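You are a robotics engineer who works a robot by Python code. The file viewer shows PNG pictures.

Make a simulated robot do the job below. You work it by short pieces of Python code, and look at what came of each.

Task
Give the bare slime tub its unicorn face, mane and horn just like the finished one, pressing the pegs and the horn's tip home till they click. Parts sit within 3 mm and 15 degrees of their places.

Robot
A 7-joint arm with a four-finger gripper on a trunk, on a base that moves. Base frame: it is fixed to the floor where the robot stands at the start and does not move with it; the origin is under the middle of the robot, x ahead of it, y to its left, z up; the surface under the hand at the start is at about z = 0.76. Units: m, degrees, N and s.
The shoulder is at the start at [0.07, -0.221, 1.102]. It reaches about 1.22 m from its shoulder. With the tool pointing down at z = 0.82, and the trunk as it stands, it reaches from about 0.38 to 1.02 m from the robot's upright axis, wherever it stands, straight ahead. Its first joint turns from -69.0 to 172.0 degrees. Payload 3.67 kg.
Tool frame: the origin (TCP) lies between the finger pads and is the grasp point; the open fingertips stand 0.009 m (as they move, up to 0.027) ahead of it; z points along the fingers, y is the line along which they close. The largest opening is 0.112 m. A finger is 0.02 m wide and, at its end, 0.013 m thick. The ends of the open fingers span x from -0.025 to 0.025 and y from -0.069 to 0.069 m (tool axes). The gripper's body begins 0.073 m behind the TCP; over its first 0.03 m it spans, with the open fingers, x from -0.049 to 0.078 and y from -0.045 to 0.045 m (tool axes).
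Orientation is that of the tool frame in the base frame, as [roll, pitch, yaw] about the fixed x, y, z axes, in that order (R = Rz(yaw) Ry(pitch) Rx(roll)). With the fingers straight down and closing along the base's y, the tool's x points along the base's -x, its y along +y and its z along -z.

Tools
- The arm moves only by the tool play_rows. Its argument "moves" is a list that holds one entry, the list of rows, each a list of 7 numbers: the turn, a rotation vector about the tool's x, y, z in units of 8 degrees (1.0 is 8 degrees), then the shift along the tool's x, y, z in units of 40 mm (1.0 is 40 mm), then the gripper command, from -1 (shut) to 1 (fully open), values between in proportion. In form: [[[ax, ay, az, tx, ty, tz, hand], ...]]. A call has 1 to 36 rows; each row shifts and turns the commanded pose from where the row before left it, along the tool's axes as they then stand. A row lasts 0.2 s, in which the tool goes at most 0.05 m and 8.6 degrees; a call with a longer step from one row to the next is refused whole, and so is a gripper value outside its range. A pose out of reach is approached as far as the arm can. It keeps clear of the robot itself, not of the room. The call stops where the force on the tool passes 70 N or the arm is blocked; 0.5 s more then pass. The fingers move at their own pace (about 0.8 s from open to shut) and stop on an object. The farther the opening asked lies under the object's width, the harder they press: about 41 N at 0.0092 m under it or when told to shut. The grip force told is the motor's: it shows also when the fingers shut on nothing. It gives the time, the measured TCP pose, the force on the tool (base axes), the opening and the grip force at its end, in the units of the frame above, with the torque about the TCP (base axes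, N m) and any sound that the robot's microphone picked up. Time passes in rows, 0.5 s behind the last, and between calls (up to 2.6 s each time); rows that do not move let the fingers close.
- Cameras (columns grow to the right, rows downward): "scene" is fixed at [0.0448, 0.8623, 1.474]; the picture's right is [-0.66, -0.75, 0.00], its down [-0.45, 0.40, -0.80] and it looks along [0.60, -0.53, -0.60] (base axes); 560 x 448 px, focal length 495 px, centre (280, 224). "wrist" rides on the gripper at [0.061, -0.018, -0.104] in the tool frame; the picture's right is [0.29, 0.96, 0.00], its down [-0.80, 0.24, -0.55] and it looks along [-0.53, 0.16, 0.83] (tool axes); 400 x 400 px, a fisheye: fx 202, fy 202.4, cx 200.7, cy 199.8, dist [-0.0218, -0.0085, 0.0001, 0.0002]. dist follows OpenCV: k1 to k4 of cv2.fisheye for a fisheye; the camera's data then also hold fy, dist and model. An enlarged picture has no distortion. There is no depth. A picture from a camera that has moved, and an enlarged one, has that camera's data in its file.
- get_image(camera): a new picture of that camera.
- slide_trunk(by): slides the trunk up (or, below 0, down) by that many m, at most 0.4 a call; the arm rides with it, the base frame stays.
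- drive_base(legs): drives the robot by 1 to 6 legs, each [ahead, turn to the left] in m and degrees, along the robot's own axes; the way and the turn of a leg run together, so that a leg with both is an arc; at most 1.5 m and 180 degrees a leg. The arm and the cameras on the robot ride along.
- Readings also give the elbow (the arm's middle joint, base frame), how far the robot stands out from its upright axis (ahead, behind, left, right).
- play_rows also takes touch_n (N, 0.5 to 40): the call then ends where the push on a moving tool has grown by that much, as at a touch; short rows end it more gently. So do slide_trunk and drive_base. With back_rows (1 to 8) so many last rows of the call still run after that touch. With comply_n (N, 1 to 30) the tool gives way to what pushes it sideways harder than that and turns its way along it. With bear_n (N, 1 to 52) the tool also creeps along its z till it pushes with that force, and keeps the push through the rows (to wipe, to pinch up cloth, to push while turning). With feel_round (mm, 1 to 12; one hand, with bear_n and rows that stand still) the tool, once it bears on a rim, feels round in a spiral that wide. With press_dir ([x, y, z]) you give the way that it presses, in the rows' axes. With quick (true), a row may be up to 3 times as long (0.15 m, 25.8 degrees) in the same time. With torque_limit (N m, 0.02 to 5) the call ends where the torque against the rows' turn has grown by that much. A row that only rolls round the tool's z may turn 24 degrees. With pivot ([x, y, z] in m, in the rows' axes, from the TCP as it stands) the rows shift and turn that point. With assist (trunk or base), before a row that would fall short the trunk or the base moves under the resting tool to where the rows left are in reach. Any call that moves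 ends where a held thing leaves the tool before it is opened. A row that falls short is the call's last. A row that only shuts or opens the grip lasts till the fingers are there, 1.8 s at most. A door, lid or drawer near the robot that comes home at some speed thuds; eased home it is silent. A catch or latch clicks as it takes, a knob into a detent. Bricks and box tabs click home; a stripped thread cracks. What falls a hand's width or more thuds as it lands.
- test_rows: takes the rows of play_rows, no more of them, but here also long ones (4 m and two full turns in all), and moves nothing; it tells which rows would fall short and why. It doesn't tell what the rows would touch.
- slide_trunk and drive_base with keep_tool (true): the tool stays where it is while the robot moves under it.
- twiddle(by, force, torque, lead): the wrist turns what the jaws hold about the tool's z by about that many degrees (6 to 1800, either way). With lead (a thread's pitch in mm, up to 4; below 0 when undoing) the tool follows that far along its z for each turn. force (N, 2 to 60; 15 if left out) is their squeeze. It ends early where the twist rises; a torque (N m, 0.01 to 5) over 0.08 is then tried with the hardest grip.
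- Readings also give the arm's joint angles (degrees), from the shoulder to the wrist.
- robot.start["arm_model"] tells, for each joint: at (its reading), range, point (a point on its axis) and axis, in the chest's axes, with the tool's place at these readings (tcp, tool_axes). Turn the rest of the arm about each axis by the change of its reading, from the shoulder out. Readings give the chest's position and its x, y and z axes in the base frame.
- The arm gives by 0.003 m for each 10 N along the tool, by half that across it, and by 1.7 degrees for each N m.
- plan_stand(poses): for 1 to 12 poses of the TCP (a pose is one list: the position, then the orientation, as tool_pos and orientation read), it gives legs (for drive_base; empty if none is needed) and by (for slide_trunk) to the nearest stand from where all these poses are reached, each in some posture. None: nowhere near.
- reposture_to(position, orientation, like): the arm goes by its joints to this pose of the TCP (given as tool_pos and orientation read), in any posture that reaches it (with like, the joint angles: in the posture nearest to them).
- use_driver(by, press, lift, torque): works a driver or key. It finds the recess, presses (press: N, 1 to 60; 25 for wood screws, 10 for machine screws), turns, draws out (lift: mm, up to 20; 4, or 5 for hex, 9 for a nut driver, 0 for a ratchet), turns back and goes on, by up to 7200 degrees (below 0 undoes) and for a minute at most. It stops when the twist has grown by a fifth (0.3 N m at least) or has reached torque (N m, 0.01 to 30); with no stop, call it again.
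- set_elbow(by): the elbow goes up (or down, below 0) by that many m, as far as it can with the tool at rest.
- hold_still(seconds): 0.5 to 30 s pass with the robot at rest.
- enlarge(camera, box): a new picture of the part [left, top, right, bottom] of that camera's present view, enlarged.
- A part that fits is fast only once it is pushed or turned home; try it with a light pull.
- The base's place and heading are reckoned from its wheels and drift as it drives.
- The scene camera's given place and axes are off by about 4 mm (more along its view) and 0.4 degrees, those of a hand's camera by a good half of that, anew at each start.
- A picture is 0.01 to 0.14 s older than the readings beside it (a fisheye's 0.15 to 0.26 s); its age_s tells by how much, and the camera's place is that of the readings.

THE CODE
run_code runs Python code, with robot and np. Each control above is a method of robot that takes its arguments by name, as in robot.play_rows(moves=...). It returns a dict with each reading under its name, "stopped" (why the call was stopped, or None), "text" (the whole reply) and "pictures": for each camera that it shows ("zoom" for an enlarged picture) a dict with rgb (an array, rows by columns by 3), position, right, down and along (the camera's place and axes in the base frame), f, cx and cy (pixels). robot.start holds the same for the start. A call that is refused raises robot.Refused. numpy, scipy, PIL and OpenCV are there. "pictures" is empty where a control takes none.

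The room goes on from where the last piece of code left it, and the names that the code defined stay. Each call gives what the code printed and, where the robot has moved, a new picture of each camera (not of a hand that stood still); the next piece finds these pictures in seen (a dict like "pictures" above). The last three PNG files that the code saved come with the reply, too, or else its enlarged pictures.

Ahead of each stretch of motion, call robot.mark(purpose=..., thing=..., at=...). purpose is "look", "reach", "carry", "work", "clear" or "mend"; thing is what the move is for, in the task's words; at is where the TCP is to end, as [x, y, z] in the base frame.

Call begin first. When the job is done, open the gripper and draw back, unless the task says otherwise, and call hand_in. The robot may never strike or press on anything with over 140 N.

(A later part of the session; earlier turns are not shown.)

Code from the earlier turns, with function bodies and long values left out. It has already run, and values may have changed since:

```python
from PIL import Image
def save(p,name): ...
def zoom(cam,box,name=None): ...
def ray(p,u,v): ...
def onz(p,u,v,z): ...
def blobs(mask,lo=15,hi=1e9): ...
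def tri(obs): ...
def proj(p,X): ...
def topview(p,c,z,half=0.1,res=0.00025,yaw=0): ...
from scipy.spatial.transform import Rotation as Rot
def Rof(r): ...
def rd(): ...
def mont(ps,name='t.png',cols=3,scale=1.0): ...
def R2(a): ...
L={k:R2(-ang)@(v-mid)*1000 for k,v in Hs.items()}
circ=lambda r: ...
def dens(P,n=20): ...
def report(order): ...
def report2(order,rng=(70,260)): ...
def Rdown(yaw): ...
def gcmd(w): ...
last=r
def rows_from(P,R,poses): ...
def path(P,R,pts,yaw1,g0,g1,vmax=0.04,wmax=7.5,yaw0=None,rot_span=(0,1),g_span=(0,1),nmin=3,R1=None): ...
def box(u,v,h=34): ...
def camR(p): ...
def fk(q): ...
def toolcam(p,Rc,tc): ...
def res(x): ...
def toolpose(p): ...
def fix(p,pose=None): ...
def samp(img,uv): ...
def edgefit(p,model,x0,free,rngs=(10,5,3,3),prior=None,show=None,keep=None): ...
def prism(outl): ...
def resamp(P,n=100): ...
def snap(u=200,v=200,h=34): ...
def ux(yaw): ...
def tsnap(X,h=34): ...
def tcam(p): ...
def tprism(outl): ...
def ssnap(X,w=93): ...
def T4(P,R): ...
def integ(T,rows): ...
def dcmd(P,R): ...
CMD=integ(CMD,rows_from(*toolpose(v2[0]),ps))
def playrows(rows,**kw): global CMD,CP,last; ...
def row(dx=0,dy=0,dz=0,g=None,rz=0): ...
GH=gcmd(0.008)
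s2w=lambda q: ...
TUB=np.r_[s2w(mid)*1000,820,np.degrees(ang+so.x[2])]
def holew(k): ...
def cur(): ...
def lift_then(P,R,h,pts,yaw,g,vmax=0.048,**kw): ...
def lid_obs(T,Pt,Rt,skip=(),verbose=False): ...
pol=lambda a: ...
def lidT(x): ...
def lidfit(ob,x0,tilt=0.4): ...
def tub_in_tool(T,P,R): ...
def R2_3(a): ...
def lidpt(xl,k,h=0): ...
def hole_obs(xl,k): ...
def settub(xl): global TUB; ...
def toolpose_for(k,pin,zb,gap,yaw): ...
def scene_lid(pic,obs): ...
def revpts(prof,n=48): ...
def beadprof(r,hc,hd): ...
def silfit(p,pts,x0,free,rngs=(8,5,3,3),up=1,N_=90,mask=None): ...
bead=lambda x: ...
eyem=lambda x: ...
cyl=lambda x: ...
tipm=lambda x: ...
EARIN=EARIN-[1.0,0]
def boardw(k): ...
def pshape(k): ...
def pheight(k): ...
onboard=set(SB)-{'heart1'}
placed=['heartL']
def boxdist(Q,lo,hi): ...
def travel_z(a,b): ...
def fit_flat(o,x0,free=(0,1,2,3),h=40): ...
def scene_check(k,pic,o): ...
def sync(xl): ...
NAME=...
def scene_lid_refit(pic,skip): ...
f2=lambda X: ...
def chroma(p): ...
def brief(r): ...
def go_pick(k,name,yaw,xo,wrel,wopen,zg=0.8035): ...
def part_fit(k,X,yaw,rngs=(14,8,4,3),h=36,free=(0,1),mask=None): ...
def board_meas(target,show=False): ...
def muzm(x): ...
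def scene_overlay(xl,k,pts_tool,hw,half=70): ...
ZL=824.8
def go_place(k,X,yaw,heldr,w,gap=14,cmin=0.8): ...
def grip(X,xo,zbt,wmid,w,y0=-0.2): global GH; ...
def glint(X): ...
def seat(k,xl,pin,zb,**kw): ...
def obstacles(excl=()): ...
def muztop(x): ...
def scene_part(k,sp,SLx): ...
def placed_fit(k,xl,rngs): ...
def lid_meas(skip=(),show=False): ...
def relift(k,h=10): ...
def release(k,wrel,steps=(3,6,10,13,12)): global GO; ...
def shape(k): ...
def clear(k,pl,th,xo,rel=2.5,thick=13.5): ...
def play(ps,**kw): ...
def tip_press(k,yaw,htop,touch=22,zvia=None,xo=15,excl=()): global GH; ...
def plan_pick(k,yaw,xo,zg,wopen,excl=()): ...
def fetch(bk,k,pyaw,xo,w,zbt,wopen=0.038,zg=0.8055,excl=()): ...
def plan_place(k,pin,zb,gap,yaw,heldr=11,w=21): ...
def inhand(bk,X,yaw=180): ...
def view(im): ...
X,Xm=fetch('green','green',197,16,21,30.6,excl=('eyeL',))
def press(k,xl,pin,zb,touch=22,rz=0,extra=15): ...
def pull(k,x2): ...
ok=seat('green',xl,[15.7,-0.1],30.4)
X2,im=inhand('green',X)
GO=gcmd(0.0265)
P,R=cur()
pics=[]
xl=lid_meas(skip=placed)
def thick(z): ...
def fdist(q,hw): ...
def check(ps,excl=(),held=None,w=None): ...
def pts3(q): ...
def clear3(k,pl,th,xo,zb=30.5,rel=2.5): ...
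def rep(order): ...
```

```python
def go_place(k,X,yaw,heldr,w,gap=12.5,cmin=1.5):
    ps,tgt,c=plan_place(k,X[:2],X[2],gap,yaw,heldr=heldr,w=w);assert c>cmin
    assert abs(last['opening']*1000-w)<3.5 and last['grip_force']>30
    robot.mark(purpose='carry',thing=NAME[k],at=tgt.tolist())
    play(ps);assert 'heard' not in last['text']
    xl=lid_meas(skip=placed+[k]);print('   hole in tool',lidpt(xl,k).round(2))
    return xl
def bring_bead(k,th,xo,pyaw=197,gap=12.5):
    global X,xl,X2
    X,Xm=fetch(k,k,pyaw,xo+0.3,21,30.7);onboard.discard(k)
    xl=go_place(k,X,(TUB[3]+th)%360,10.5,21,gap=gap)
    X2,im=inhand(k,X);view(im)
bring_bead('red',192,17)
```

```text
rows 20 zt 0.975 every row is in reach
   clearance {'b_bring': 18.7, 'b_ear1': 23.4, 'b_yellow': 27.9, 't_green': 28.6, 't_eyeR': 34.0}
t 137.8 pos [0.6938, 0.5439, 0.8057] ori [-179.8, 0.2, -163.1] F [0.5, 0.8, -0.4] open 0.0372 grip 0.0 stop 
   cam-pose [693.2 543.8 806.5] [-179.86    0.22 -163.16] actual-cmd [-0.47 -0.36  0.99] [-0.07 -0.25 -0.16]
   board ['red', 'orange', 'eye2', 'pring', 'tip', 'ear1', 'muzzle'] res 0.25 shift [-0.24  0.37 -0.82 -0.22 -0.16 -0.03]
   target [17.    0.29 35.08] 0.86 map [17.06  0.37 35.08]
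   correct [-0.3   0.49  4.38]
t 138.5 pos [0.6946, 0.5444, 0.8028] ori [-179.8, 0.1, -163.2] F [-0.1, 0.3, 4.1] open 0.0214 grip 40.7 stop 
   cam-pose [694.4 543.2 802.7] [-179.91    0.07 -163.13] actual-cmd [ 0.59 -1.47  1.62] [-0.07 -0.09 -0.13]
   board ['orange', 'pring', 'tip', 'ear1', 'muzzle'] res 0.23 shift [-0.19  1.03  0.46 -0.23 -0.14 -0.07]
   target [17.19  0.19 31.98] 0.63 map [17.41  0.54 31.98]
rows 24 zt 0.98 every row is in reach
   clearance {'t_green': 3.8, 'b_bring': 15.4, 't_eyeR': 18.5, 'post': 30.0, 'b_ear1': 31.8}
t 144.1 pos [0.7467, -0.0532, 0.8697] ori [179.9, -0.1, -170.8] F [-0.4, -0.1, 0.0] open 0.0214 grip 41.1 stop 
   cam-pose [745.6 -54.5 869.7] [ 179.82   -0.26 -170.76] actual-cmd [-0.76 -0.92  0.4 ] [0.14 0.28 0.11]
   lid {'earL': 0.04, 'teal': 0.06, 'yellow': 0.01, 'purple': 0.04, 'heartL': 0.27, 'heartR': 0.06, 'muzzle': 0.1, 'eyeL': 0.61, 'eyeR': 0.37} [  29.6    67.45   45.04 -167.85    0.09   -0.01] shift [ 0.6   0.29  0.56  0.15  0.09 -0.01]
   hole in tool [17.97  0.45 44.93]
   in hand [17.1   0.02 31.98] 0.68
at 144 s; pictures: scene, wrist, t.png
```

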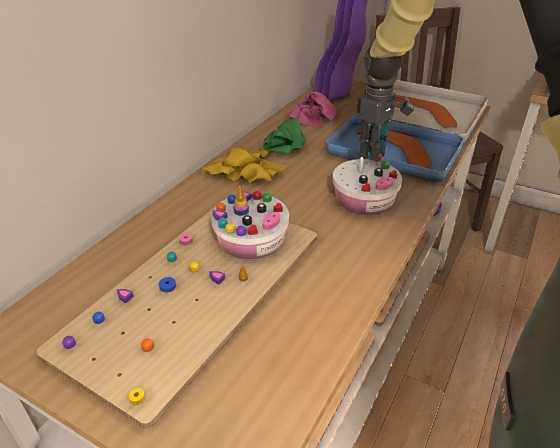

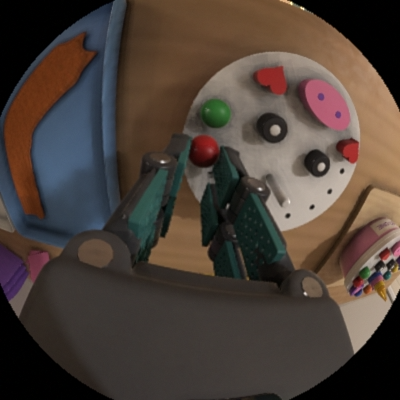

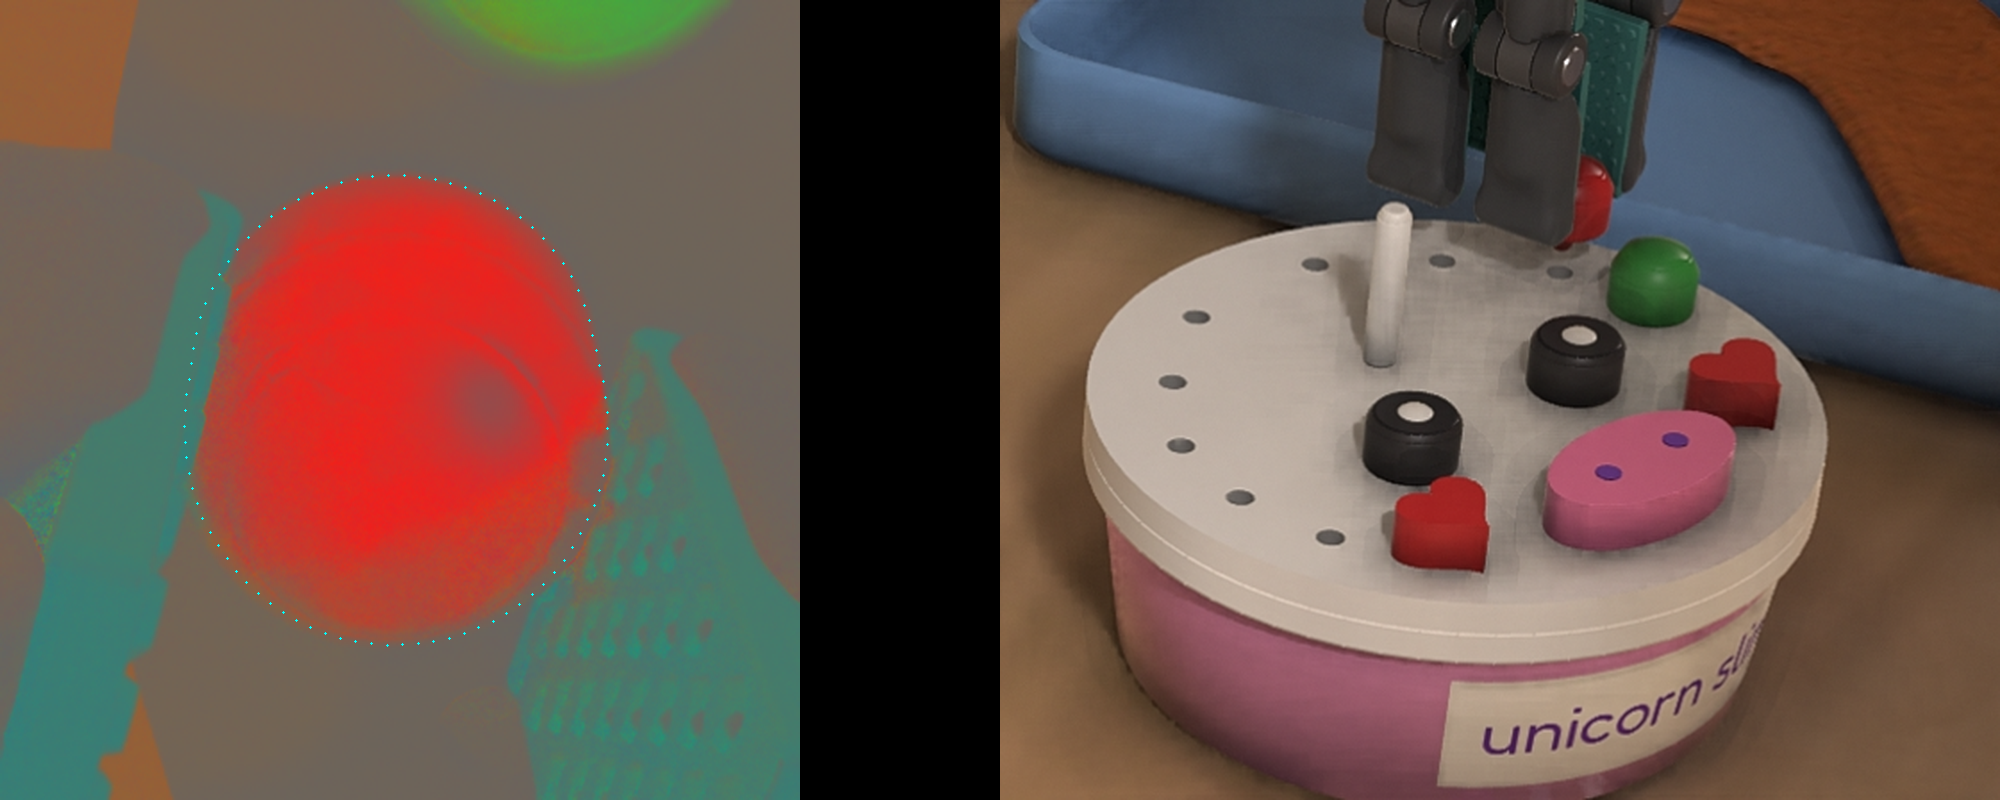

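```python
def grip(X,xo,zbt,wmid,w,y0=-0.1):
    global GH
    GH=gcmd(max(w-0.014,0))
    d=np.array([X[0]-xo,X[1]-y0,X[2]-zbt]);print('   correct',np.round(d,2))
    g=gcmd(wmid+0.002)
    playrows(([row(*(d*0.9),g),row(*(d*0.1),g)] if np.linalg.norm(d)>1.5 else [row(*d,g)])+[row(g=GH)])
def release(k,wrel,steps=(4,9,14,14)):
    global GO
    P,R=cur();GO=gcmd(wrel)
    ps=[(P,R,GO)]+[(P+[0,0,h/1000],R,GO) for h in np.cumsum(steps)]
    c=check(ps,excl=(k,));assert c>0.3
    robot.mark(purpose='clear',thing=NAME[k],at=ps[-1][0].tolist())
    playrows(rows_from(P,R,ps))
    xl=lid_meas(skip=placed)
    return 'heard' not in last['text']
def finish(k,xl,pin,zb,wrel,**kw):
    x2=press(k,xl,np.array(pin),zb,**kw)
    assert 'snap' in last['text'],'no snap'
    f,dz=pull(k,x2);assert dz<0.6 and 'heard' not in last['text'],'pull freed it'
    placed.append(k);ok=release(k,wrel);save(ssnap([0.68,0,0.83]),'t.png');assert ok,'sound at release'
finish('red',xl,[17.25,-0.15],31.6,0.0265)
```

```text
line up 0.72 0.6 4.3
t 144.7 pos [0.7457, -0.0537, 0.8661] ori [179.9, -0.1, -170.8] F [-0.5, -0.6, -0.2] open 0.0214 grip 40.9 stop 
   cam-pose [744.7 -54.2 865.1] [ 179.83   -0.24 -170.76] actual-cmd [-0.81 -1.11 -0.9 ] [0.13 0.26 0.11]
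   lid {'earL': 0.02, 'teal': 0.04, 'yellow': 0.02, 'purple': 0.04, 'heartL': 0.29, 'heartR': 0.08, 'muzzle': 0.15, 'eyeL': 0.6, 'eyeR': 0.28} [  28.55   66.3    43.5  -167.84    0.12   -0.06] shift [-0.33 -0.55  2.3   0.01  0.12 -0.06]
   press: shift -0.32 -0.55 to home 11.8
t 147.0 pos [0.7468, -0.0535, 0.8564] ori [-179.7, -0.5, -170.7] F [1.4, -1.7, 3.6] open 0.0214 grip 40.9 stop stopped in row 9: the force on the tool changed by as much as was asked; th
    heard: snap
   cam-pose [746.4 -54.9 855.3] [-179.69   -0.63 -170.76] actual-cmd [ 0.41 -1.3  13.79] [-0.41  0.58  0.11]
   lid {'earL': 0.02, 'teal': 0.06, 'yellow': 0.02, 'purple': 0.04, 'heartL': 0.3, 'heartR': 0.15, 'muzzle': 0.23, 'eyeL': 0.6, 'eyeR': 0.3, 'green': 0.05} [  29.17   66.74   31.4  -168.25   -0.06   -0.37] shift [ 0.3  -0.11 -0.35 -0.41 -0.06 -0.37]
   hole in tool [17.07 -0.18 31.39] went 11.96
t 147.6 pos [0.7463, -0.0539, 0.8565] ori [-179.8, -0.2, -170.7] F [1.1, 0.1, -0.9] open 0.0214 grip 40.7 stop 
    mean force: [1.41, 0.01, -0.73]
   cam-pose [747.2 -54.5 856.2] [-179.85   -0.19 -170.73] actual-cmd [ 1.23 -0.95 -0.99] [-0.18  0.17  0.14]
   lid {'earL': 0.02, 'teal': 0.08, 'yellow': 0.01, 'purple': 0.05, 'heartL': 0.3, 'heartR': 0.18, 'muzzle': 0.17, 'eyeL': 0.62, 'eyeR': 0.33} [  29.04   66.78   31.48 -168.1    -0.01    0.02] shift [ 0.17 -0.07 -0.96 -0.26 -0.01  0.02]
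   PULL 2.23 mm: mean force [1.41, 0.01, -0.73] lid moved in tool 0.1
   clearance {'t_green': 11.0, 't_eyeR': 15.0, 'post': 24.4, 't_heartR': 46.3, 't_eyeL': 57.4}
t 149.7 pos [0.7449, -0.0536, 0.8973] ori [-179.9, -0.2, -170.7] F [0.8, 0.0, -1.3] open 0.0263 grip 0.2 stop 
   cam-pose [745.3 -53.3 897.4] [-179.82   -0.13 -170.83] actual-cmd [-0.69  0.32 -0.1 ] [-0.19  0.1   0.04]
   lid {'earL': 0.01, 'earR': 0.03, 'teal': 0.04, 'yellow': 0.03, 'purple': 0.05, 'heartL': 0.17, 'heartR': 0.1, 'muzzle': 0.14, 'eyeL': 0.51, 'eyeR': 0.33, 'green': 0.1, 'red': 0.02} [  28.59   65.49   73.75 -168.02   -0.19    0.01] shift [-0.46 -1.29  1.04  0.08 -0.19  0.01]
at 150 s; pictures: scene, wrist, t.png
```

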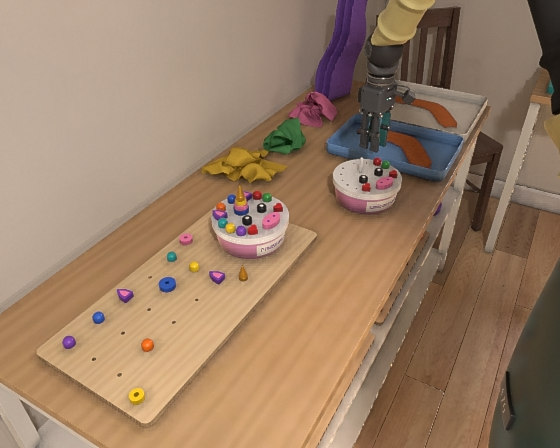

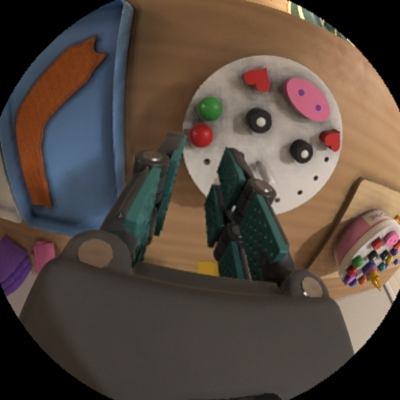

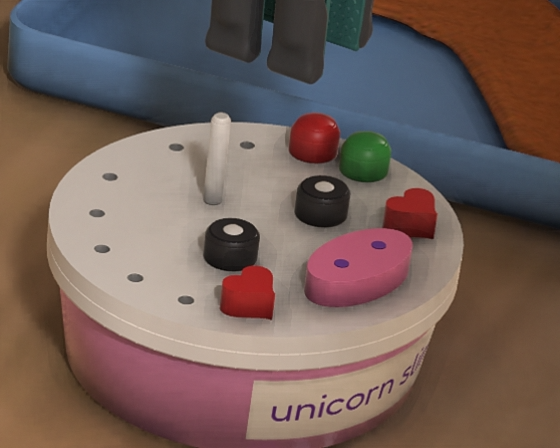

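```python
def bring_ear(bk,k,xo=17.5,gap=13.5):
    global X,xl,X2,eyaw
    X,Xm=fetch(bk,k,197.1,xo,23.3,31.0,wopen=0.040);eyaw=part_fit.yaw;print('   ear yaw in tool',eyaw);onboard.discard(bk)
    xl=go_place(k,X,(TUB[3]+eyaw)%360,10,23.3,gap=gap)
    X2,im=inhand(bk,X,eyaw);print('   yaw',part_fit.yaw,'lid yaw',xl[3]);view(im)
bring_ear('ear1','earR')
```

```text
rows 19 zt 0.975 every row is in reach
   clearance {'b_yellow': 16.5, 'fin': 22.4, 'b_tip': 25.6, 't_red': 29.9, 'b_bring': 30.6}
t 153.8 pos [0.7155, 0.4781, 0.8041] ori [-179.9, -0.1, -162.9] F [0.2, -0.1, -0.4] open 0.0398 grip 0.0 stop 
   cam-pose [715.6 477.7 804.4] [-179.86   -0.18 -162.83] actual-cmd [ 1.57 -1.32 -1.13] [-0.19  0.13  0.07]
   board ['red', 'tip', 'ear1', 'muzzle'] res 0.15 shift [ 0.35  2.42  0.1  -0.05 -0.07  0.01]
   target [17.81  2.62 36.09] 0.91 map [17.91  2.69 36.09]
   correct [0.31 2.72 5.09]
t 155.4 pos [0.7146, 0.4809, 0.8006] ori [-179.9, -0.1, -162.9] F [-0.6, 0.4, 0.4] open 0.0235 grip 40.8 stop 
   cam-pose [713.5 479.5 800.2] [-179.86   -0.13 -162.93] actual-cmd [ 0.5 -2.  -0.2] [-0.17  0.09 -0.03]
   board ['red', 'tip', 'ear1', 'muzzle'] res 0.16 shift [-0.09  1.98 -1.07 -0.08  0.06  0.01]
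   target [16.98 -0.35 29.68] 1.0 map [17.12 -0.46 29.68]
   ear yaw in tool 180.0745936144671
rows 23 zt 0.98 every row is in reach
   clearance {'t_red': 3.0, 'b_yellow': 11.0, 'post': 17.2, 'b_tip': 25.4, 't_green': 27.3}
t 161.1 pos [0.7677, -0.0409, 0.8692] ori [-179.9, -0.1, 177.3] F [0.2, 1.2, 0.0] open 0.0235 grip 40.8 stop 
   cam-pose [767.9 -41.7 868.7] [-179.86   -0.1   177.41] actual-cmd [-0.49 -1.8   0.77] [-0.14  0.11  0.1 ]
   lid {'earL': 0.02, 'teal': 0.06, 'yellow': 0.04, 'purple': 0.05, 'heartL': 0.26, 'heartR': 0.16, 'muzzle': 0.09, 'eyeL': 0.63, 'eyeR': 0.28, 'green': 0.09, 'red': 0.05} [  64.22   45.08   42.75 -179.89   -0.23   -0.04] shift [ 0.3   0.37 -0.43  0.03 -0.23 -0.04]
   hole in tool [17.3  -0.01 42.9 ]
   in hand [16.98 -0.33 29.68] 0.94
   yaw 180.1411800297201 lid yaw -179.89262620294753
at 161 s; pictures: scene, wrist, t.png
```

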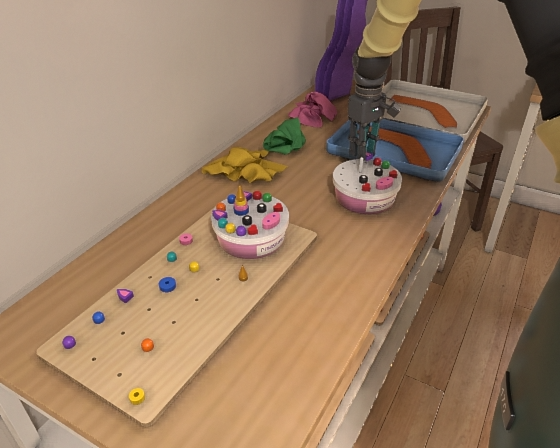

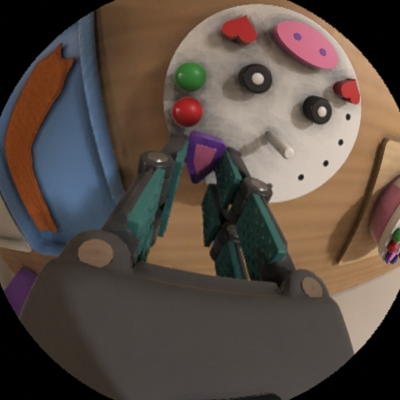

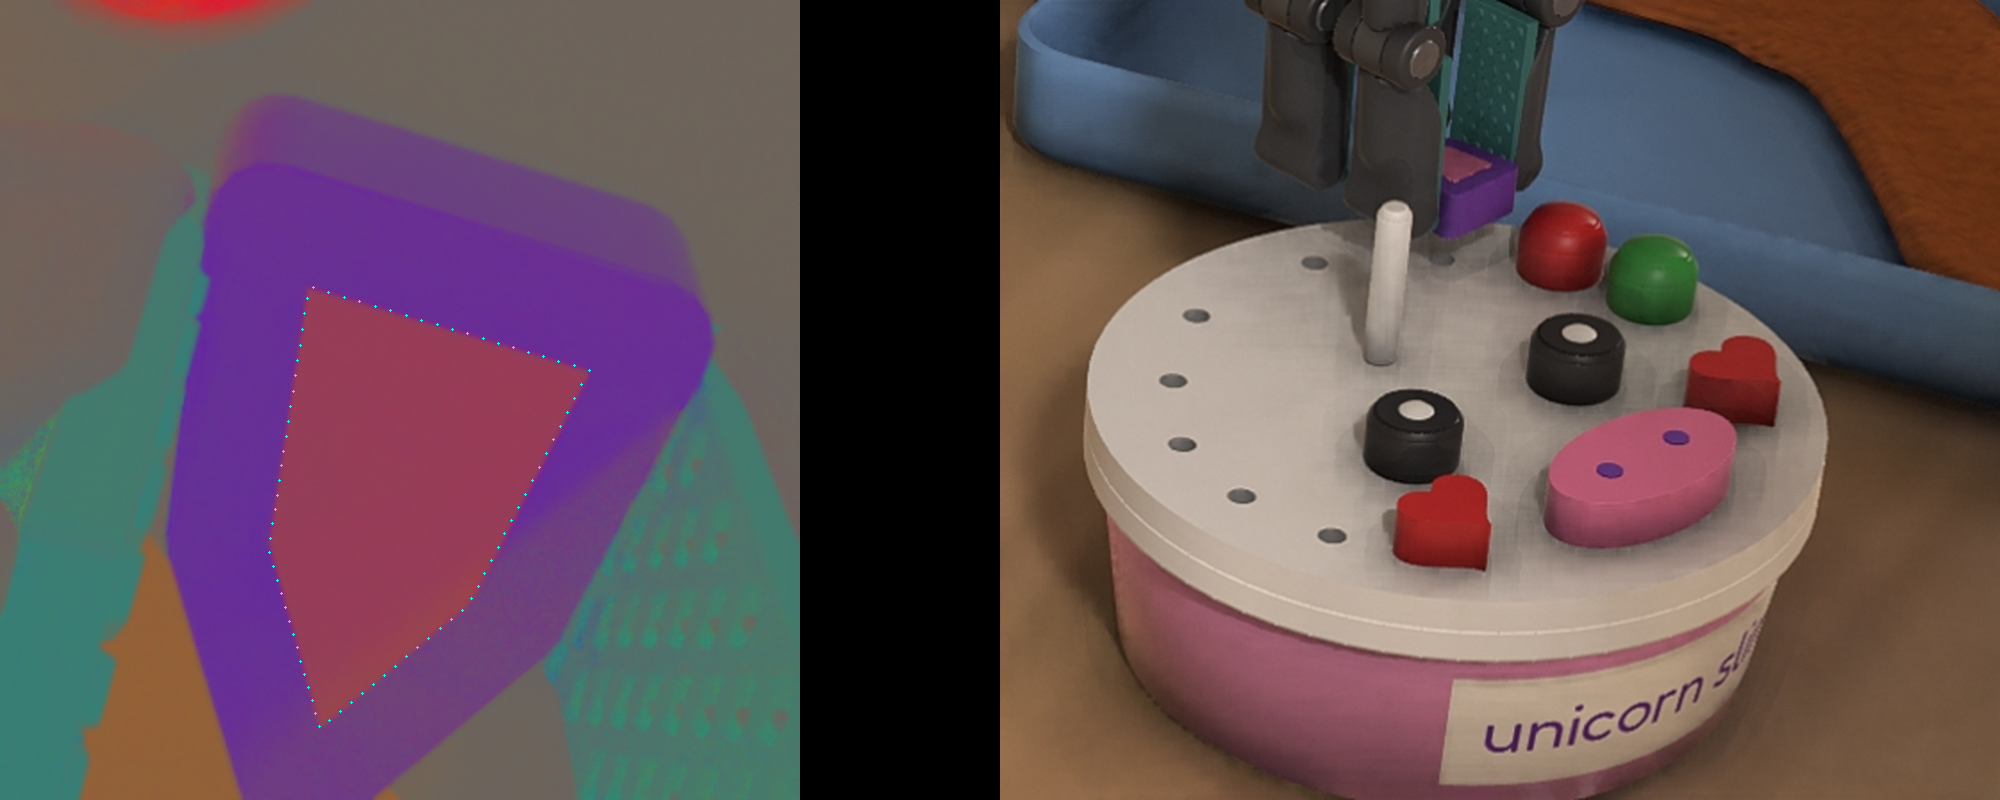

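```python
def press(k,xl,pin,zb,touch=22,rz=0,extra=15):
    sync(xl);h=lidpt(xl,k);d=h[2]-zb;dx,dy=h[:2]-pin
    P,R=cur();robot.mark(purpose='work',thing=NAME[k],at=[float(P[0]),float(P[1]),float(P[2]-d/1000)])
    if np.hypot(dx,dy)>1.2 or d>15.5:
        print('   line up',round(dx,2),round(dy,2),round(d-10,1))
        dz=max(d-10.5,0);n=max(2,int(np.ceil(dz/5)))
        playrows([row(dx,dy,dz/n,GH,rz)]+[row(dz=dz/n+0.01,g=GH)]*(n-1));rz=0
        xl=lid_meas(skip=placed+[k]);sync(xl);h=lidpt(xl,k);d=h[2]-zb;dx,dy=h[:2]-pin;P,R=cur()
    print('   press: shift',round(dx,2),round(dy,2),'to home',round(d,1))
    first=max(min(d-10,3),0.5);n=int(np.ceil((d-first)/3.5));m=int(np.ceil(extra/2.2))
    rows=[row(dx,dy,first,GH,rz)]+[row(dz=(d-first)/n,g=GH)]*n+[row(dz=extra/m,g=GH)]*m
    playrows(rows,touch_n=touch)
    CMD[2,3]=P[2]-d/1000
    x2=lid_meas(skip=placed+[k]);h2=lidpt(x2,k);print('   hole in tool',h2.round(2),'went',round(h[2]-h2[2],2))
    CMD[2,3]=(ZL+h2[2]-0.33*last['ft_force'][2])/1000
    return x2
finish('earR',xl,[17.1,-0.3],29.7,0.0295)
```

```text
press: shift 0.2 0.29 to home 13.2
t 163.7 pos [0.7703, -0.0417, 0.8556] ori [-179.8, -0.3, 177.4] F [-0.5, -0.6, 3.7] open 0.0235 grip 40.5 stop stopped in row 11: the force on the tool changed by as much as was asked; t
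   cam-pose [769.8 -41.2 855.1] [-179.91   -0.29  177.57] actual-cmd [ 1.51 -1.62 15.71] [-0.08  0.3   0.27]
   lid {'earL': 0.0, 'teal': 0.06, 'yellow': 0.03, 'purple': 0.08, 'heartL': 0.41, 'muzzle': 0.32, 'eyeL': 0.63, 'eyeR': 0.32, 'green': 0.11, 'red': 0.11} [  64.34   44.88   30.01 -180.09   -0.11   -0.66] shift [ 0.33  0.09  0.46 -0.2  -0.11 -0.66]
   hole in tool [17.27 -0.05 29.55] went 13.35
Traceback (most recent call last):
  File "code77", line 18, in <module>
    finish('earR',xl,[17.1,-0.3],29.7,0.0295)
    ~~~~~~^^^^^^^^^^^^^^^^^^^^^^^^^^^^^^^^^^^
  File "code75", line 19, in finish
    assert 'snap' in last['text'],'no snap'
           ^^^^^^^^^^^^^^^^^^^^^^
AssertionError: no snap
at 164 s; pictures: scene, wrist, 1320_zoom.png, 1321_zoom.png, 1322_zoom.png
```

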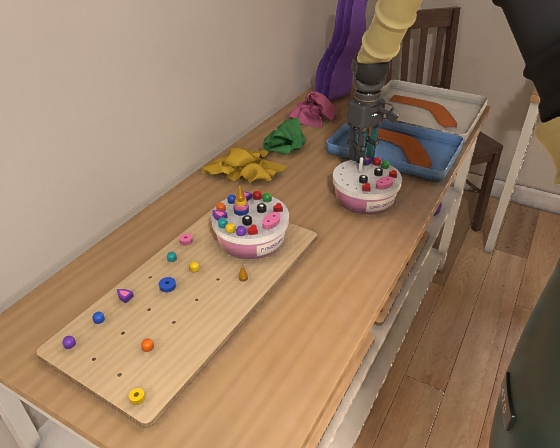

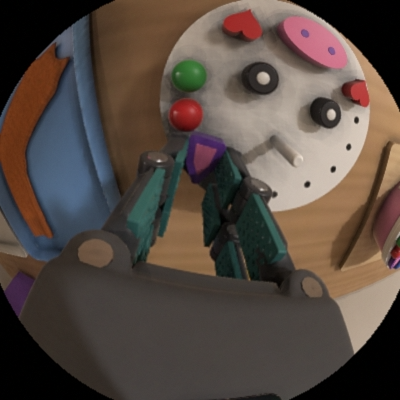

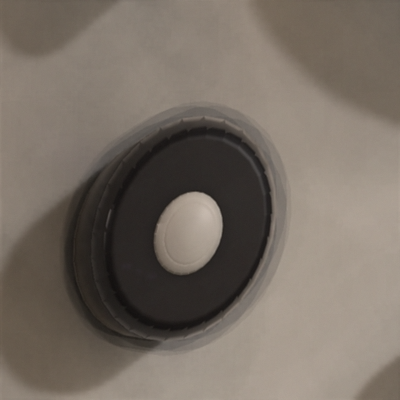

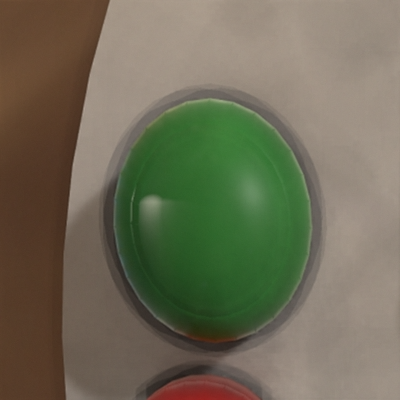

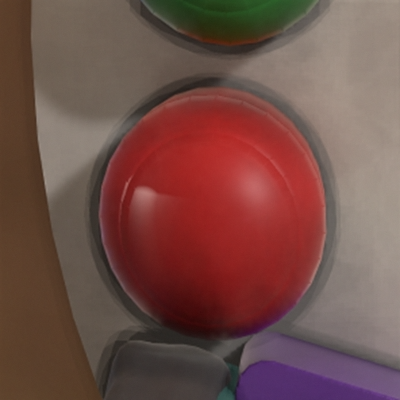

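```python
x2=lid_meas(skip=placed+['earR'])
p=tcam(tsnap(X-[0,0,6],34))
def earm(x):
    Q=(EARIN*[1,-1])@R2(np.radians(x[3])).T
    return [(np.c_[Q,Q[:,0]*np.radians(x[4])]+x[:3])/1000]
print(edgefit(chroma(p),earm,[17,-0.3,17.7,180,0],[0,1,3],rngs=(8,4,3))[:3])
print(pull('earR',x2))
view(Image.fromarray(tsnap(X-[0,0,6],34)['rgb']).resize((800,800)))
```

```text
lid {'earL': 0.03, 'teal': 0.09, 'yellow': 0.04, 'purple': 0.07, 'heartL': 0.36, 'muzzle': 0.34, 'eyeL': 0.62, 'eyeR': 0.28, 'green': 0.13, 'red': 0.07} [  64.34   44.89   29.99 -180.1    -0.03   -0.68] shift [ 0.33  0.11  1.66 -0.21 -0.03 -0.68]
(array([ 17.0537,  -0.3014,  17.7   , 179.9098,   0.    ]), 0.4992831913635154, 0.8125)
t 164.5 pos [0.7686, -0.0413, 0.8556] ori [-179.9, -0.2, 177.4] F [0.0, 0.1, 0.8] open 0.0235 grip 40.5 stop 
    mean force: [0.27, -0.06, -0.26]
   cam-pose [768.3 -40.2 854.1] [179.9   -0.18 177.5 ] actual-cmd [ 0.06 -0.56 -1.26] [0.11 0.17 0.19]
   lid {'earL': 0.01, 'teal': 0.04, 'yellow': 0.04, 'purple': 0.07, 'heartL': 0.34, 'muzzle': 0.17, 'eyeL': 0.64, 'eyeR': 0.26, 'green': 0.13, 'red': 0.08} [  63.92   44.34   29.92 -180.11   -0.01   -0.2 ] shift [-0.1  -0.45 -0.68 -0.21 -0.01 -0.2 ]
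   PULL 2.27 mm: mean force [0.27, -0.06, -0.26] lid moved in tool 0.31
(-0.26, np.float64(0.3063310046810983))
at 165 s; pictures: scene, wrist, t.png
```

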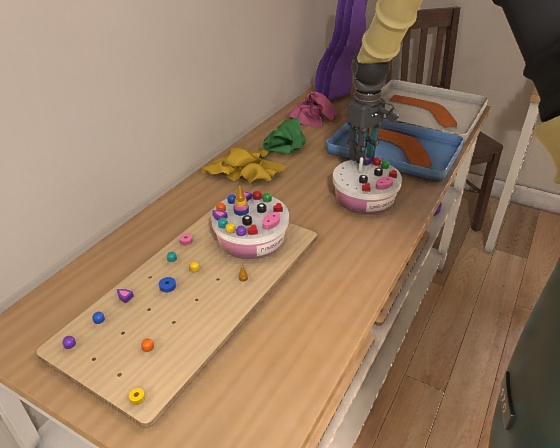

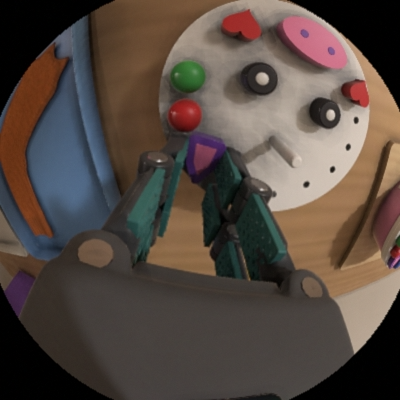

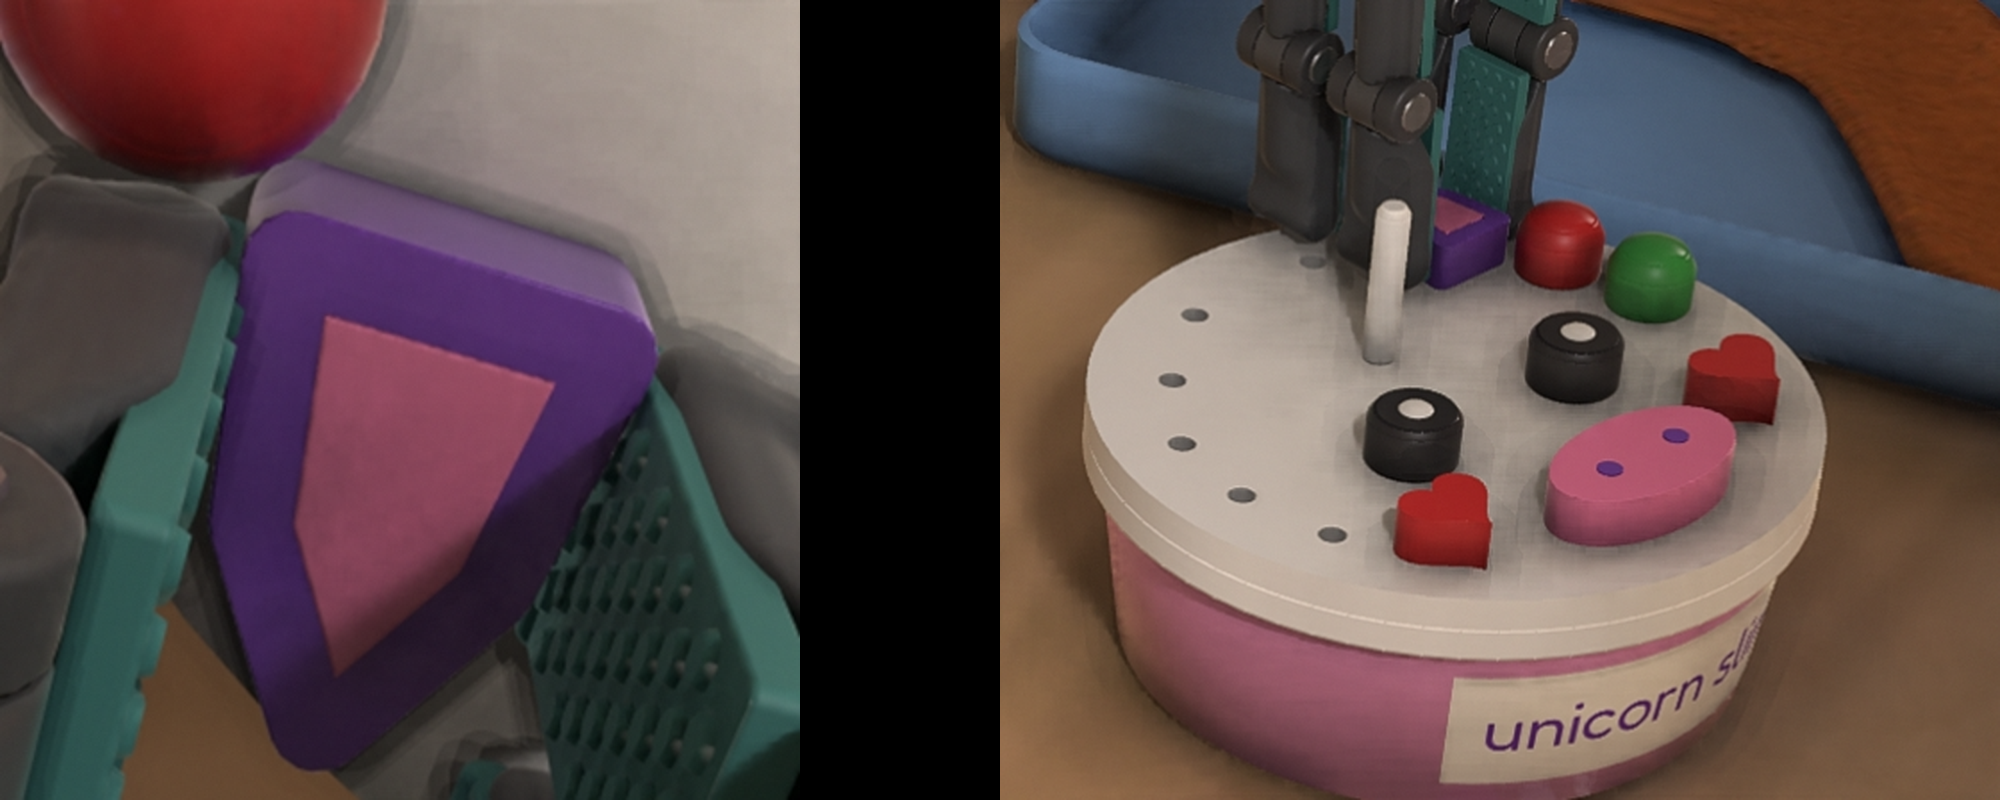

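```python
z0=lidpt(lid_meas(skip=placed+['earR']),'earR')[2]
playrows([row(dz=-1.3,g=GH),row(g=GH),row(g=GH)])
dz=lidpt(lid_meas(skip=placed+['earR']),'earR')[2]-z0;print('moved',dz)
def relift(k,h=10):
    P,R=cur();robot.mark(purpose='work',thing=NAME[k],at=[float(P[0]),float(P[1]),float(P[2]+h/1000)])
    playrows([row(dz=-h*0.55,g=GH),row(dz=-h*0.35,g=GH),row(dz=-h*0.1,g=GH)])
    xl=lid_meas(skip=placed+[k]);print('   hole in tool',lidpt(xl,k).round(2));return xl
if dz>0.5 and last['mean force'][2]>-1.2:
    xl=relift('earR',10)
    x2=press('earR',xl,np.array([17.1,-0.3]),29.6,touch=26,extra=17)
save(ssnap([0.68,0,0.83]),'t.png')
```

```text
lid {'earL': 0.0, 'teal': 0.05, 'yellow': 0.02, 'purple': 0.08, 'heartL': 0.38, 'muzzle': 0.2, 'eyeL': 0.63, 'eyeR': 0.26, 'green': 0.12, 'red': 0.08} [ 63.92  44.33  29.9  179.89  -0.01  -0.17] shift [ 0.   -0.01  0.06 -0.01 -0.01 -0.17]
t 165.2 pos [0.7691, -0.0405, 0.8561] ori [-179.8, -0.2, 177.4] F [1.1, -1.3, 1.2] open 0.0235 grip 40.1 stop 
    mean force: [0.8, -0.14, -0.01]
   cam-pose [768.7 -41.5 855.1] [-179.97   -0.21  177.45] actual-cmd [ 0.4  -1.85 -0.87] [-0.03  0.21  0.14]
   lid {'earL': 0.03, 'teal': 0.07, 'yellow': 0.01, 'purple': 0.05, 'heartL': 0.33, 'muzzle': 0.22, 'eyeL': 0.64, 'eyeR': 0.23, 'green': 0.1, 'red': 0.07} [ 63.69  44.28  30.56 179.88   0.01  -0.21] shift [-0.23 -0.06 -0.58 -0.01  0.01 -0.21]
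moved 0.6245999544198675
t 166.4 pos [0.7689, -0.0394, 0.8653] ori [-179.9, -0.2, 177.4] F [0.2, 0.1, 0.2] open 0.0235 grip 40.8 stop 
   cam-pose [768.4 -41.3 865.3] [179.98  -0.32 177.38] actual-cmd [ 0.12 -1.72 -0.67] [0.04 0.32 0.07]
   lid {'earL': 0.02, 'teal': 0.08, 'yellow': 0.02, 'purple': 0.06, 'heartL': 0.29, 'heartR': 0.12, 'muzzle': 0.11, 'eyeL': 0.62, 'eyeR': 0.28, 'green': 0.09, 'red': 0.06} [ 62.44  43.63  41.68 179.86  -0.04  -0.18] shift [-1.48 -0.71  0.55 -0.03 -0.04 -0.18]
   hole in tool [15.33 -1.26 41.57]
   line up -1.77 -0.96 2.0
t 167.2 pos [0.77, -0.0412, 0.8649] ori [-179.9, -0.2, 177.4] F [0.6, 0.1, -0.5] open 0.0235 grip 41.1 stop 
   cam-pose [768.3 -42.8 864.6] [-179.99   -0.3   177.3 ] actual-cmd [-1.64 -2.12 -0.42] [ 0.01  0.3  -0.01]
   lid {'earL': 0.0, 'teal': 0.07, 'yellow': 0.01, 'purple': 0.08, 'heartL': 0.26, 'heartR': 0.15, 'muzzle': 0.06, 'eyeL': 0.62, 'eyeR': 0.29, 'green': 0.09, 'red': 0.04} [ 65.39  44.7   39.83 179.87  -0.06  -0.26] shift [ 1.19  0.11 -0.37  0.01 -0.06 -0.26]
   press: shift 1.2 0.11 to home 10.1
t 170.0 pos [0.7708, -0.0412, 0.8549] ori [180.0, -0.7, 177.4] F [0.6, -0.8, 5.4] open 0.0235 grip 40.9 stop stopped in row 11: the force on the tool changed by as much as was asked; t
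    heard: snap
   cam-pose [770.1 -41.9 853.7] [179.94  -0.69 177.39] actual-cmd [ 1.32 -1.41 16.13] [0.1  0.69 0.09]
   lid {'earL': 0.01, 'teal': 0.04, 'yellow': 0.05, 'purple': 0.07, 'heartL': 0.57, 'eyeL': 0.5, 'eyeR': 0.15, 'green': 0.07, 'red': 0.1} [ 63.91  44.62  30.03 179.94   0.18  -0.83] shift [-0.29  0.02  0.26  0.07  0.18 -0.83]
   hole in tool [16.87 -0.34 29.2 ] went 10.46
at 170 s; pictures: scene, wrist, t.png
```

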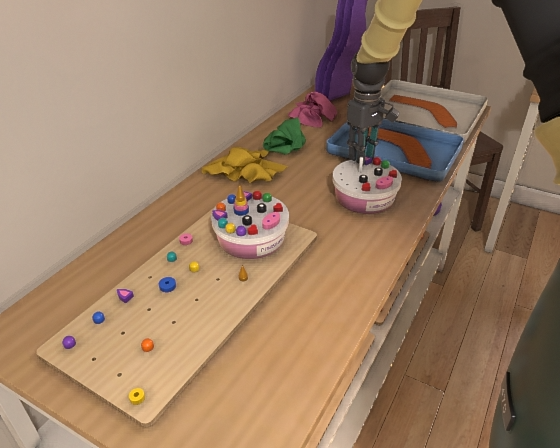

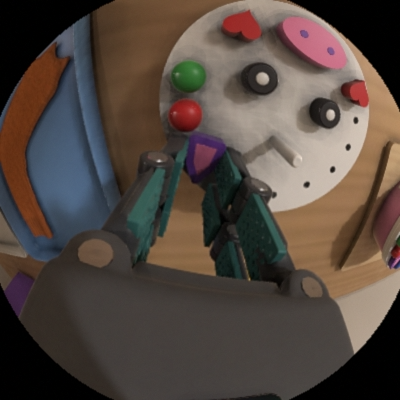

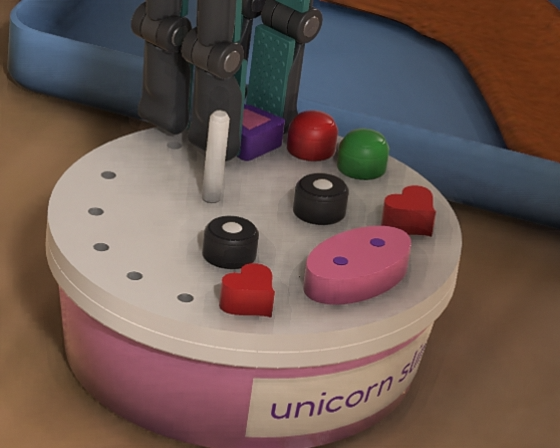

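```python
def pull(k,x2):
    z0=lidpt(x2,k)[2];d=float(np.clip((last['ft_force'][2]+2.3)/2.3,2.0,3.3))
    playrows([row(dz=-d,g=GH),row(g=GH),row(g=GH)])
    x3=lid_meas(skip=placed+[k]);dz=lidpt(x3,k)[2]-z0
    print('   PULL',round(d,2),'mm: mean force',last['mean force'],'lid moved in tool',round(dz,2))
    CMD[2,3]=(ZL+lidpt(x3,k)[2]-last['mean force'][2]*0.3)/1000;settub(x3);TUB[2]=ZL
    return last['mean force'][2],dz
def finish(k,xl,pin,zb,wrel,touch=26,extra=17,**kw):
    x2=press(k,xl,np.array(pin),zb,touch=touch,extra=extra,**kw)
    assert 'snap' in last['text'],'no snap'
    finish2(k,x2,wrel)
def finish2(k,x2,wrel):
    f,dz=pull(k,x2);assert (dz<0.7 or f<-1.2) and 'heard' not in last['text'],'pull freed it'
    placed.append(k);ok=release(k,wrel);save(ssnap([0.68,0,0.83]),'t.png');assert ok,'sound at release'
finish2('earR',x2,0.0295)
bring_bead('blue',238,17,pyaw=205)
```

```text
t 170.6 pos [0.7687, -0.0415, 0.8566] ori [-180.0, 0.0, 177.5] F [2.3, 0.1, 0.9] open 0.0235 grip 40.6 stop 
    mean force: [2.29, -0.66, -0.02]
    heard: pop
   cam-pose [769.  -40.6 855.5] [179.88   0.2  177.56] actual-cmd [ 0.2  -0.1  -0.07] [ 0.11 -0.21  0.25]
   lid {'earL': 0.02, 'teal': 0.05, 'yellow': 0.02, 'purple': 0.06, 'heartL': 0.33, 'muzzle': 0.11, 'eyeL': 0.6, 'eyeR': 0.28, 'green': 0.06, 'red': 0.04} [ 63.51  44.74  30.44 180.08   0.04   0.18] shift [-0.69  0.15 -0.29  0.2   0.04  0.18]
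   PULL 3.3 mm: mean force [2.29, -0.66, -0.02] lid moved in tool 1.35
Traceback (most recent call last):
  File "code80", line 16, in <module>
    finish2('earR',x2,0.0295)
    ~~~~~~~^^^^^^^^^^^^^^^^^^
  File "code80", line 14, in finish2
    f,dz=pull(k,x2);assert (dz<0.7 or f<-1.2) and 'heard' not in last['text'],'pull freed it'
                           ^^^^^^^^^^^^^^^^^^^^^^^^^^^^^^^^^^^^^^^^^^^^^^^^^^
AssertionError: pull freed it
at 171 s; pictures: scene, wrist, 1487_zoom.png, 1488_zoom.png, 1489_zoom.png
```

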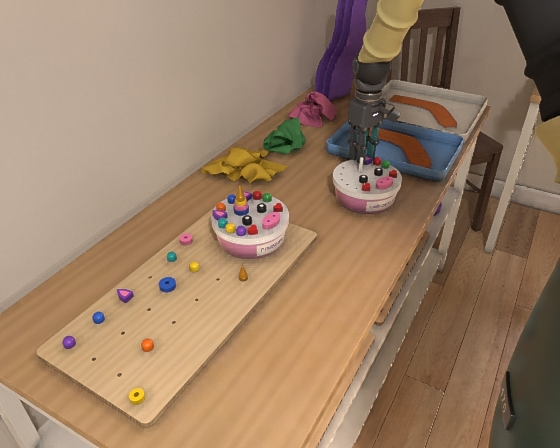

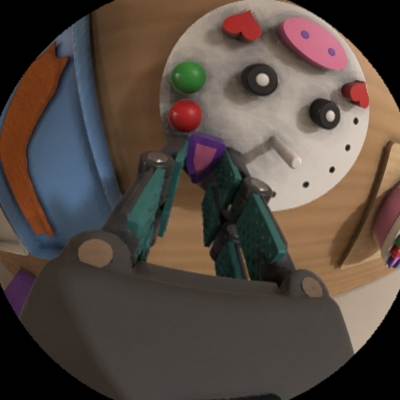

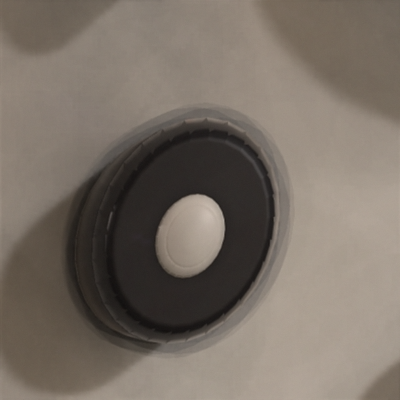

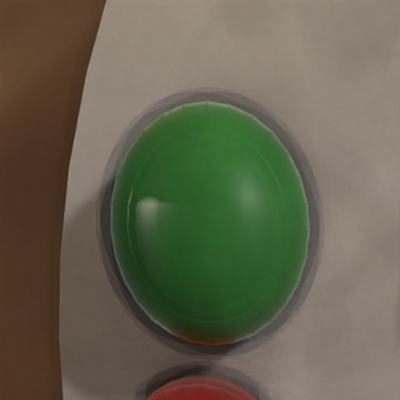

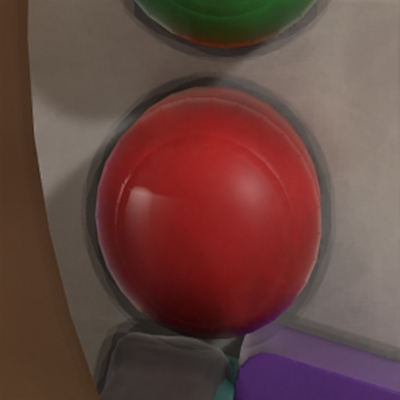

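```python
def repress(k,touch=24,extra=16):
    P,R=cur();robot.mark(purpose='work',thing=NAME[k],at=[float(P[0]),float(P[1]),float(P[2]-0.001)])
    m=int(np.ceil((extra+1)/2.2));playrows([row(dz=(extra+1)/m,g=GH)]*m,touch_n=touch)
    CMD[2,3]=P[2]-0.001
    x2=lid_meas(skip=placed+[k]);h2=lidpt(x2,k);print('   hole in tool',h2.round(2))
    CMD[2,3]=(ZL+h2[2]-0.33*last['ft_force'][2])/1000
    return x2
def pull(k,x2):
    z0=lidpt(x2,k)[2];d=float(np.clip(last['ft_force'][2]/3.0+0.7,1.5,2.2))
    playrows([row(dz=-d,g=GH),row(g=GH),row(g=GH)])
    x3=lid_meas(skip=placed+[k]);dz=lidpt(x3,k)[2]-z0
    print('   PULL',round(d,2),'mm: mean force',last['mean force'],'lid moved in tool',round(dz,2))
    CMD[2,3]=(ZL+lidpt(x3,k)[2]-last['mean force'][2]*0.3)/1000;settub(x3);TUB[2]=ZL
    return last['mean force'][2],dz
x2=repress('earR')
assert 'snap' in last['text']
finish2('earR',x2,0.0295)
```

```text
t 172.6 pos [0.7708, -0.0411, 0.855] ori [180.0, -0.3, 177.7] F [0.5, -1.4, 3.2] open 0.0235 grip 40.7 stop stopped in row 8: the force on the tool changed by as much as was asked; th
    heard: snap
   cam-pose [769.9 -42.6 853.7] [-179.91   -0.3   177.55] actual-cmd [ 1.06 -2.07 15.38] [-0.08  0.31  0.24]
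   lid {'earL': 0.02, 'teal': 0.06, 'yellow': 0.03, 'purple': 0.09, 'heartL': 0.32, 'muzzle': 0.19, 'eyeL': 0.64, 'eyeR': 0.32, 'green': 0.11, 'red': 0.11} [  63.78   44.87   30.18 -179.74    0.02   -0.41] shift [ 0.27  0.13  0.61  0.19  0.02 -0.41]
   hole in tool [16.99 -0.34 29.82]
t 173.4 pos [0.7703, -0.0407, 0.855] ori [-179.9, -0.3, 177.7] F [0.8, -2.4, -0.3] open 0.0235 grip 40.3 stop 
    mean force: [1.94, -1.17, -0.45]
   cam-pose [769.4 -42.2 854. ] [-179.84   -0.36  177.57] actual-cmd [ 0.64 -1.66 -1.37] [-0.14  0.37  0.27]
   lid {'earL': 0.01, 'teal': 0.08, 'yellow': 0.06, 'purple': 0.07, 'heartL': 0.31, 'muzzle': 0.22, 'eyeL': 0.59, 'eyeR': 0.24, 'green': 0.1, 'red': 0.09} [  63.75   44.93   29.9  -179.68   -0.06   -0.3 ] shift [ 0.24  0.19 -0.64  0.24 -0.06 -0.3 ]
   PULL 1.77 mm: mean force [1.94, -1.17, -0.45] lid moved in tool -0.12
   clearance {'t_red': 3.1, 'post': 13.5, 't_green': 27.4, 't_eyeR': 39.9, 't_eyeL': 54.8}
t 175.3 pos [0.77, -0.0401, 0.8964] ori [-180.0, -0.1, 177.3] F [1.1, 0.7, -0.1] open 0.0285 grip 0.0 stop 
   cam-pose [769.2 -41.5 895.8] [-179.87    0.06  177.21] actual-cmd [ 0.41 -1.04  0.19] [-0.14 -0.06 -0.1 ]
   lid {'orange': 0.04, 'earL': 0.04, 'teal': 0.04, 'yellow': 0.04, 'purple': 0.05, 'heartL': 0.19, 'heartR': 0.14, 'muzzle': 0.18, 'eyeL': 0.47, 'eyeR': 0.23, 'green': 0.13, 'red': 0.11, 'earR': 0.03} [  63.29   43.93   69.82 -179.93   -0.14    0.17] shift [-0.46 -1.01 -1.01 -0.25 -0.14  0.17]
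at 175 s; pictures: scene, wrist, t.png
```

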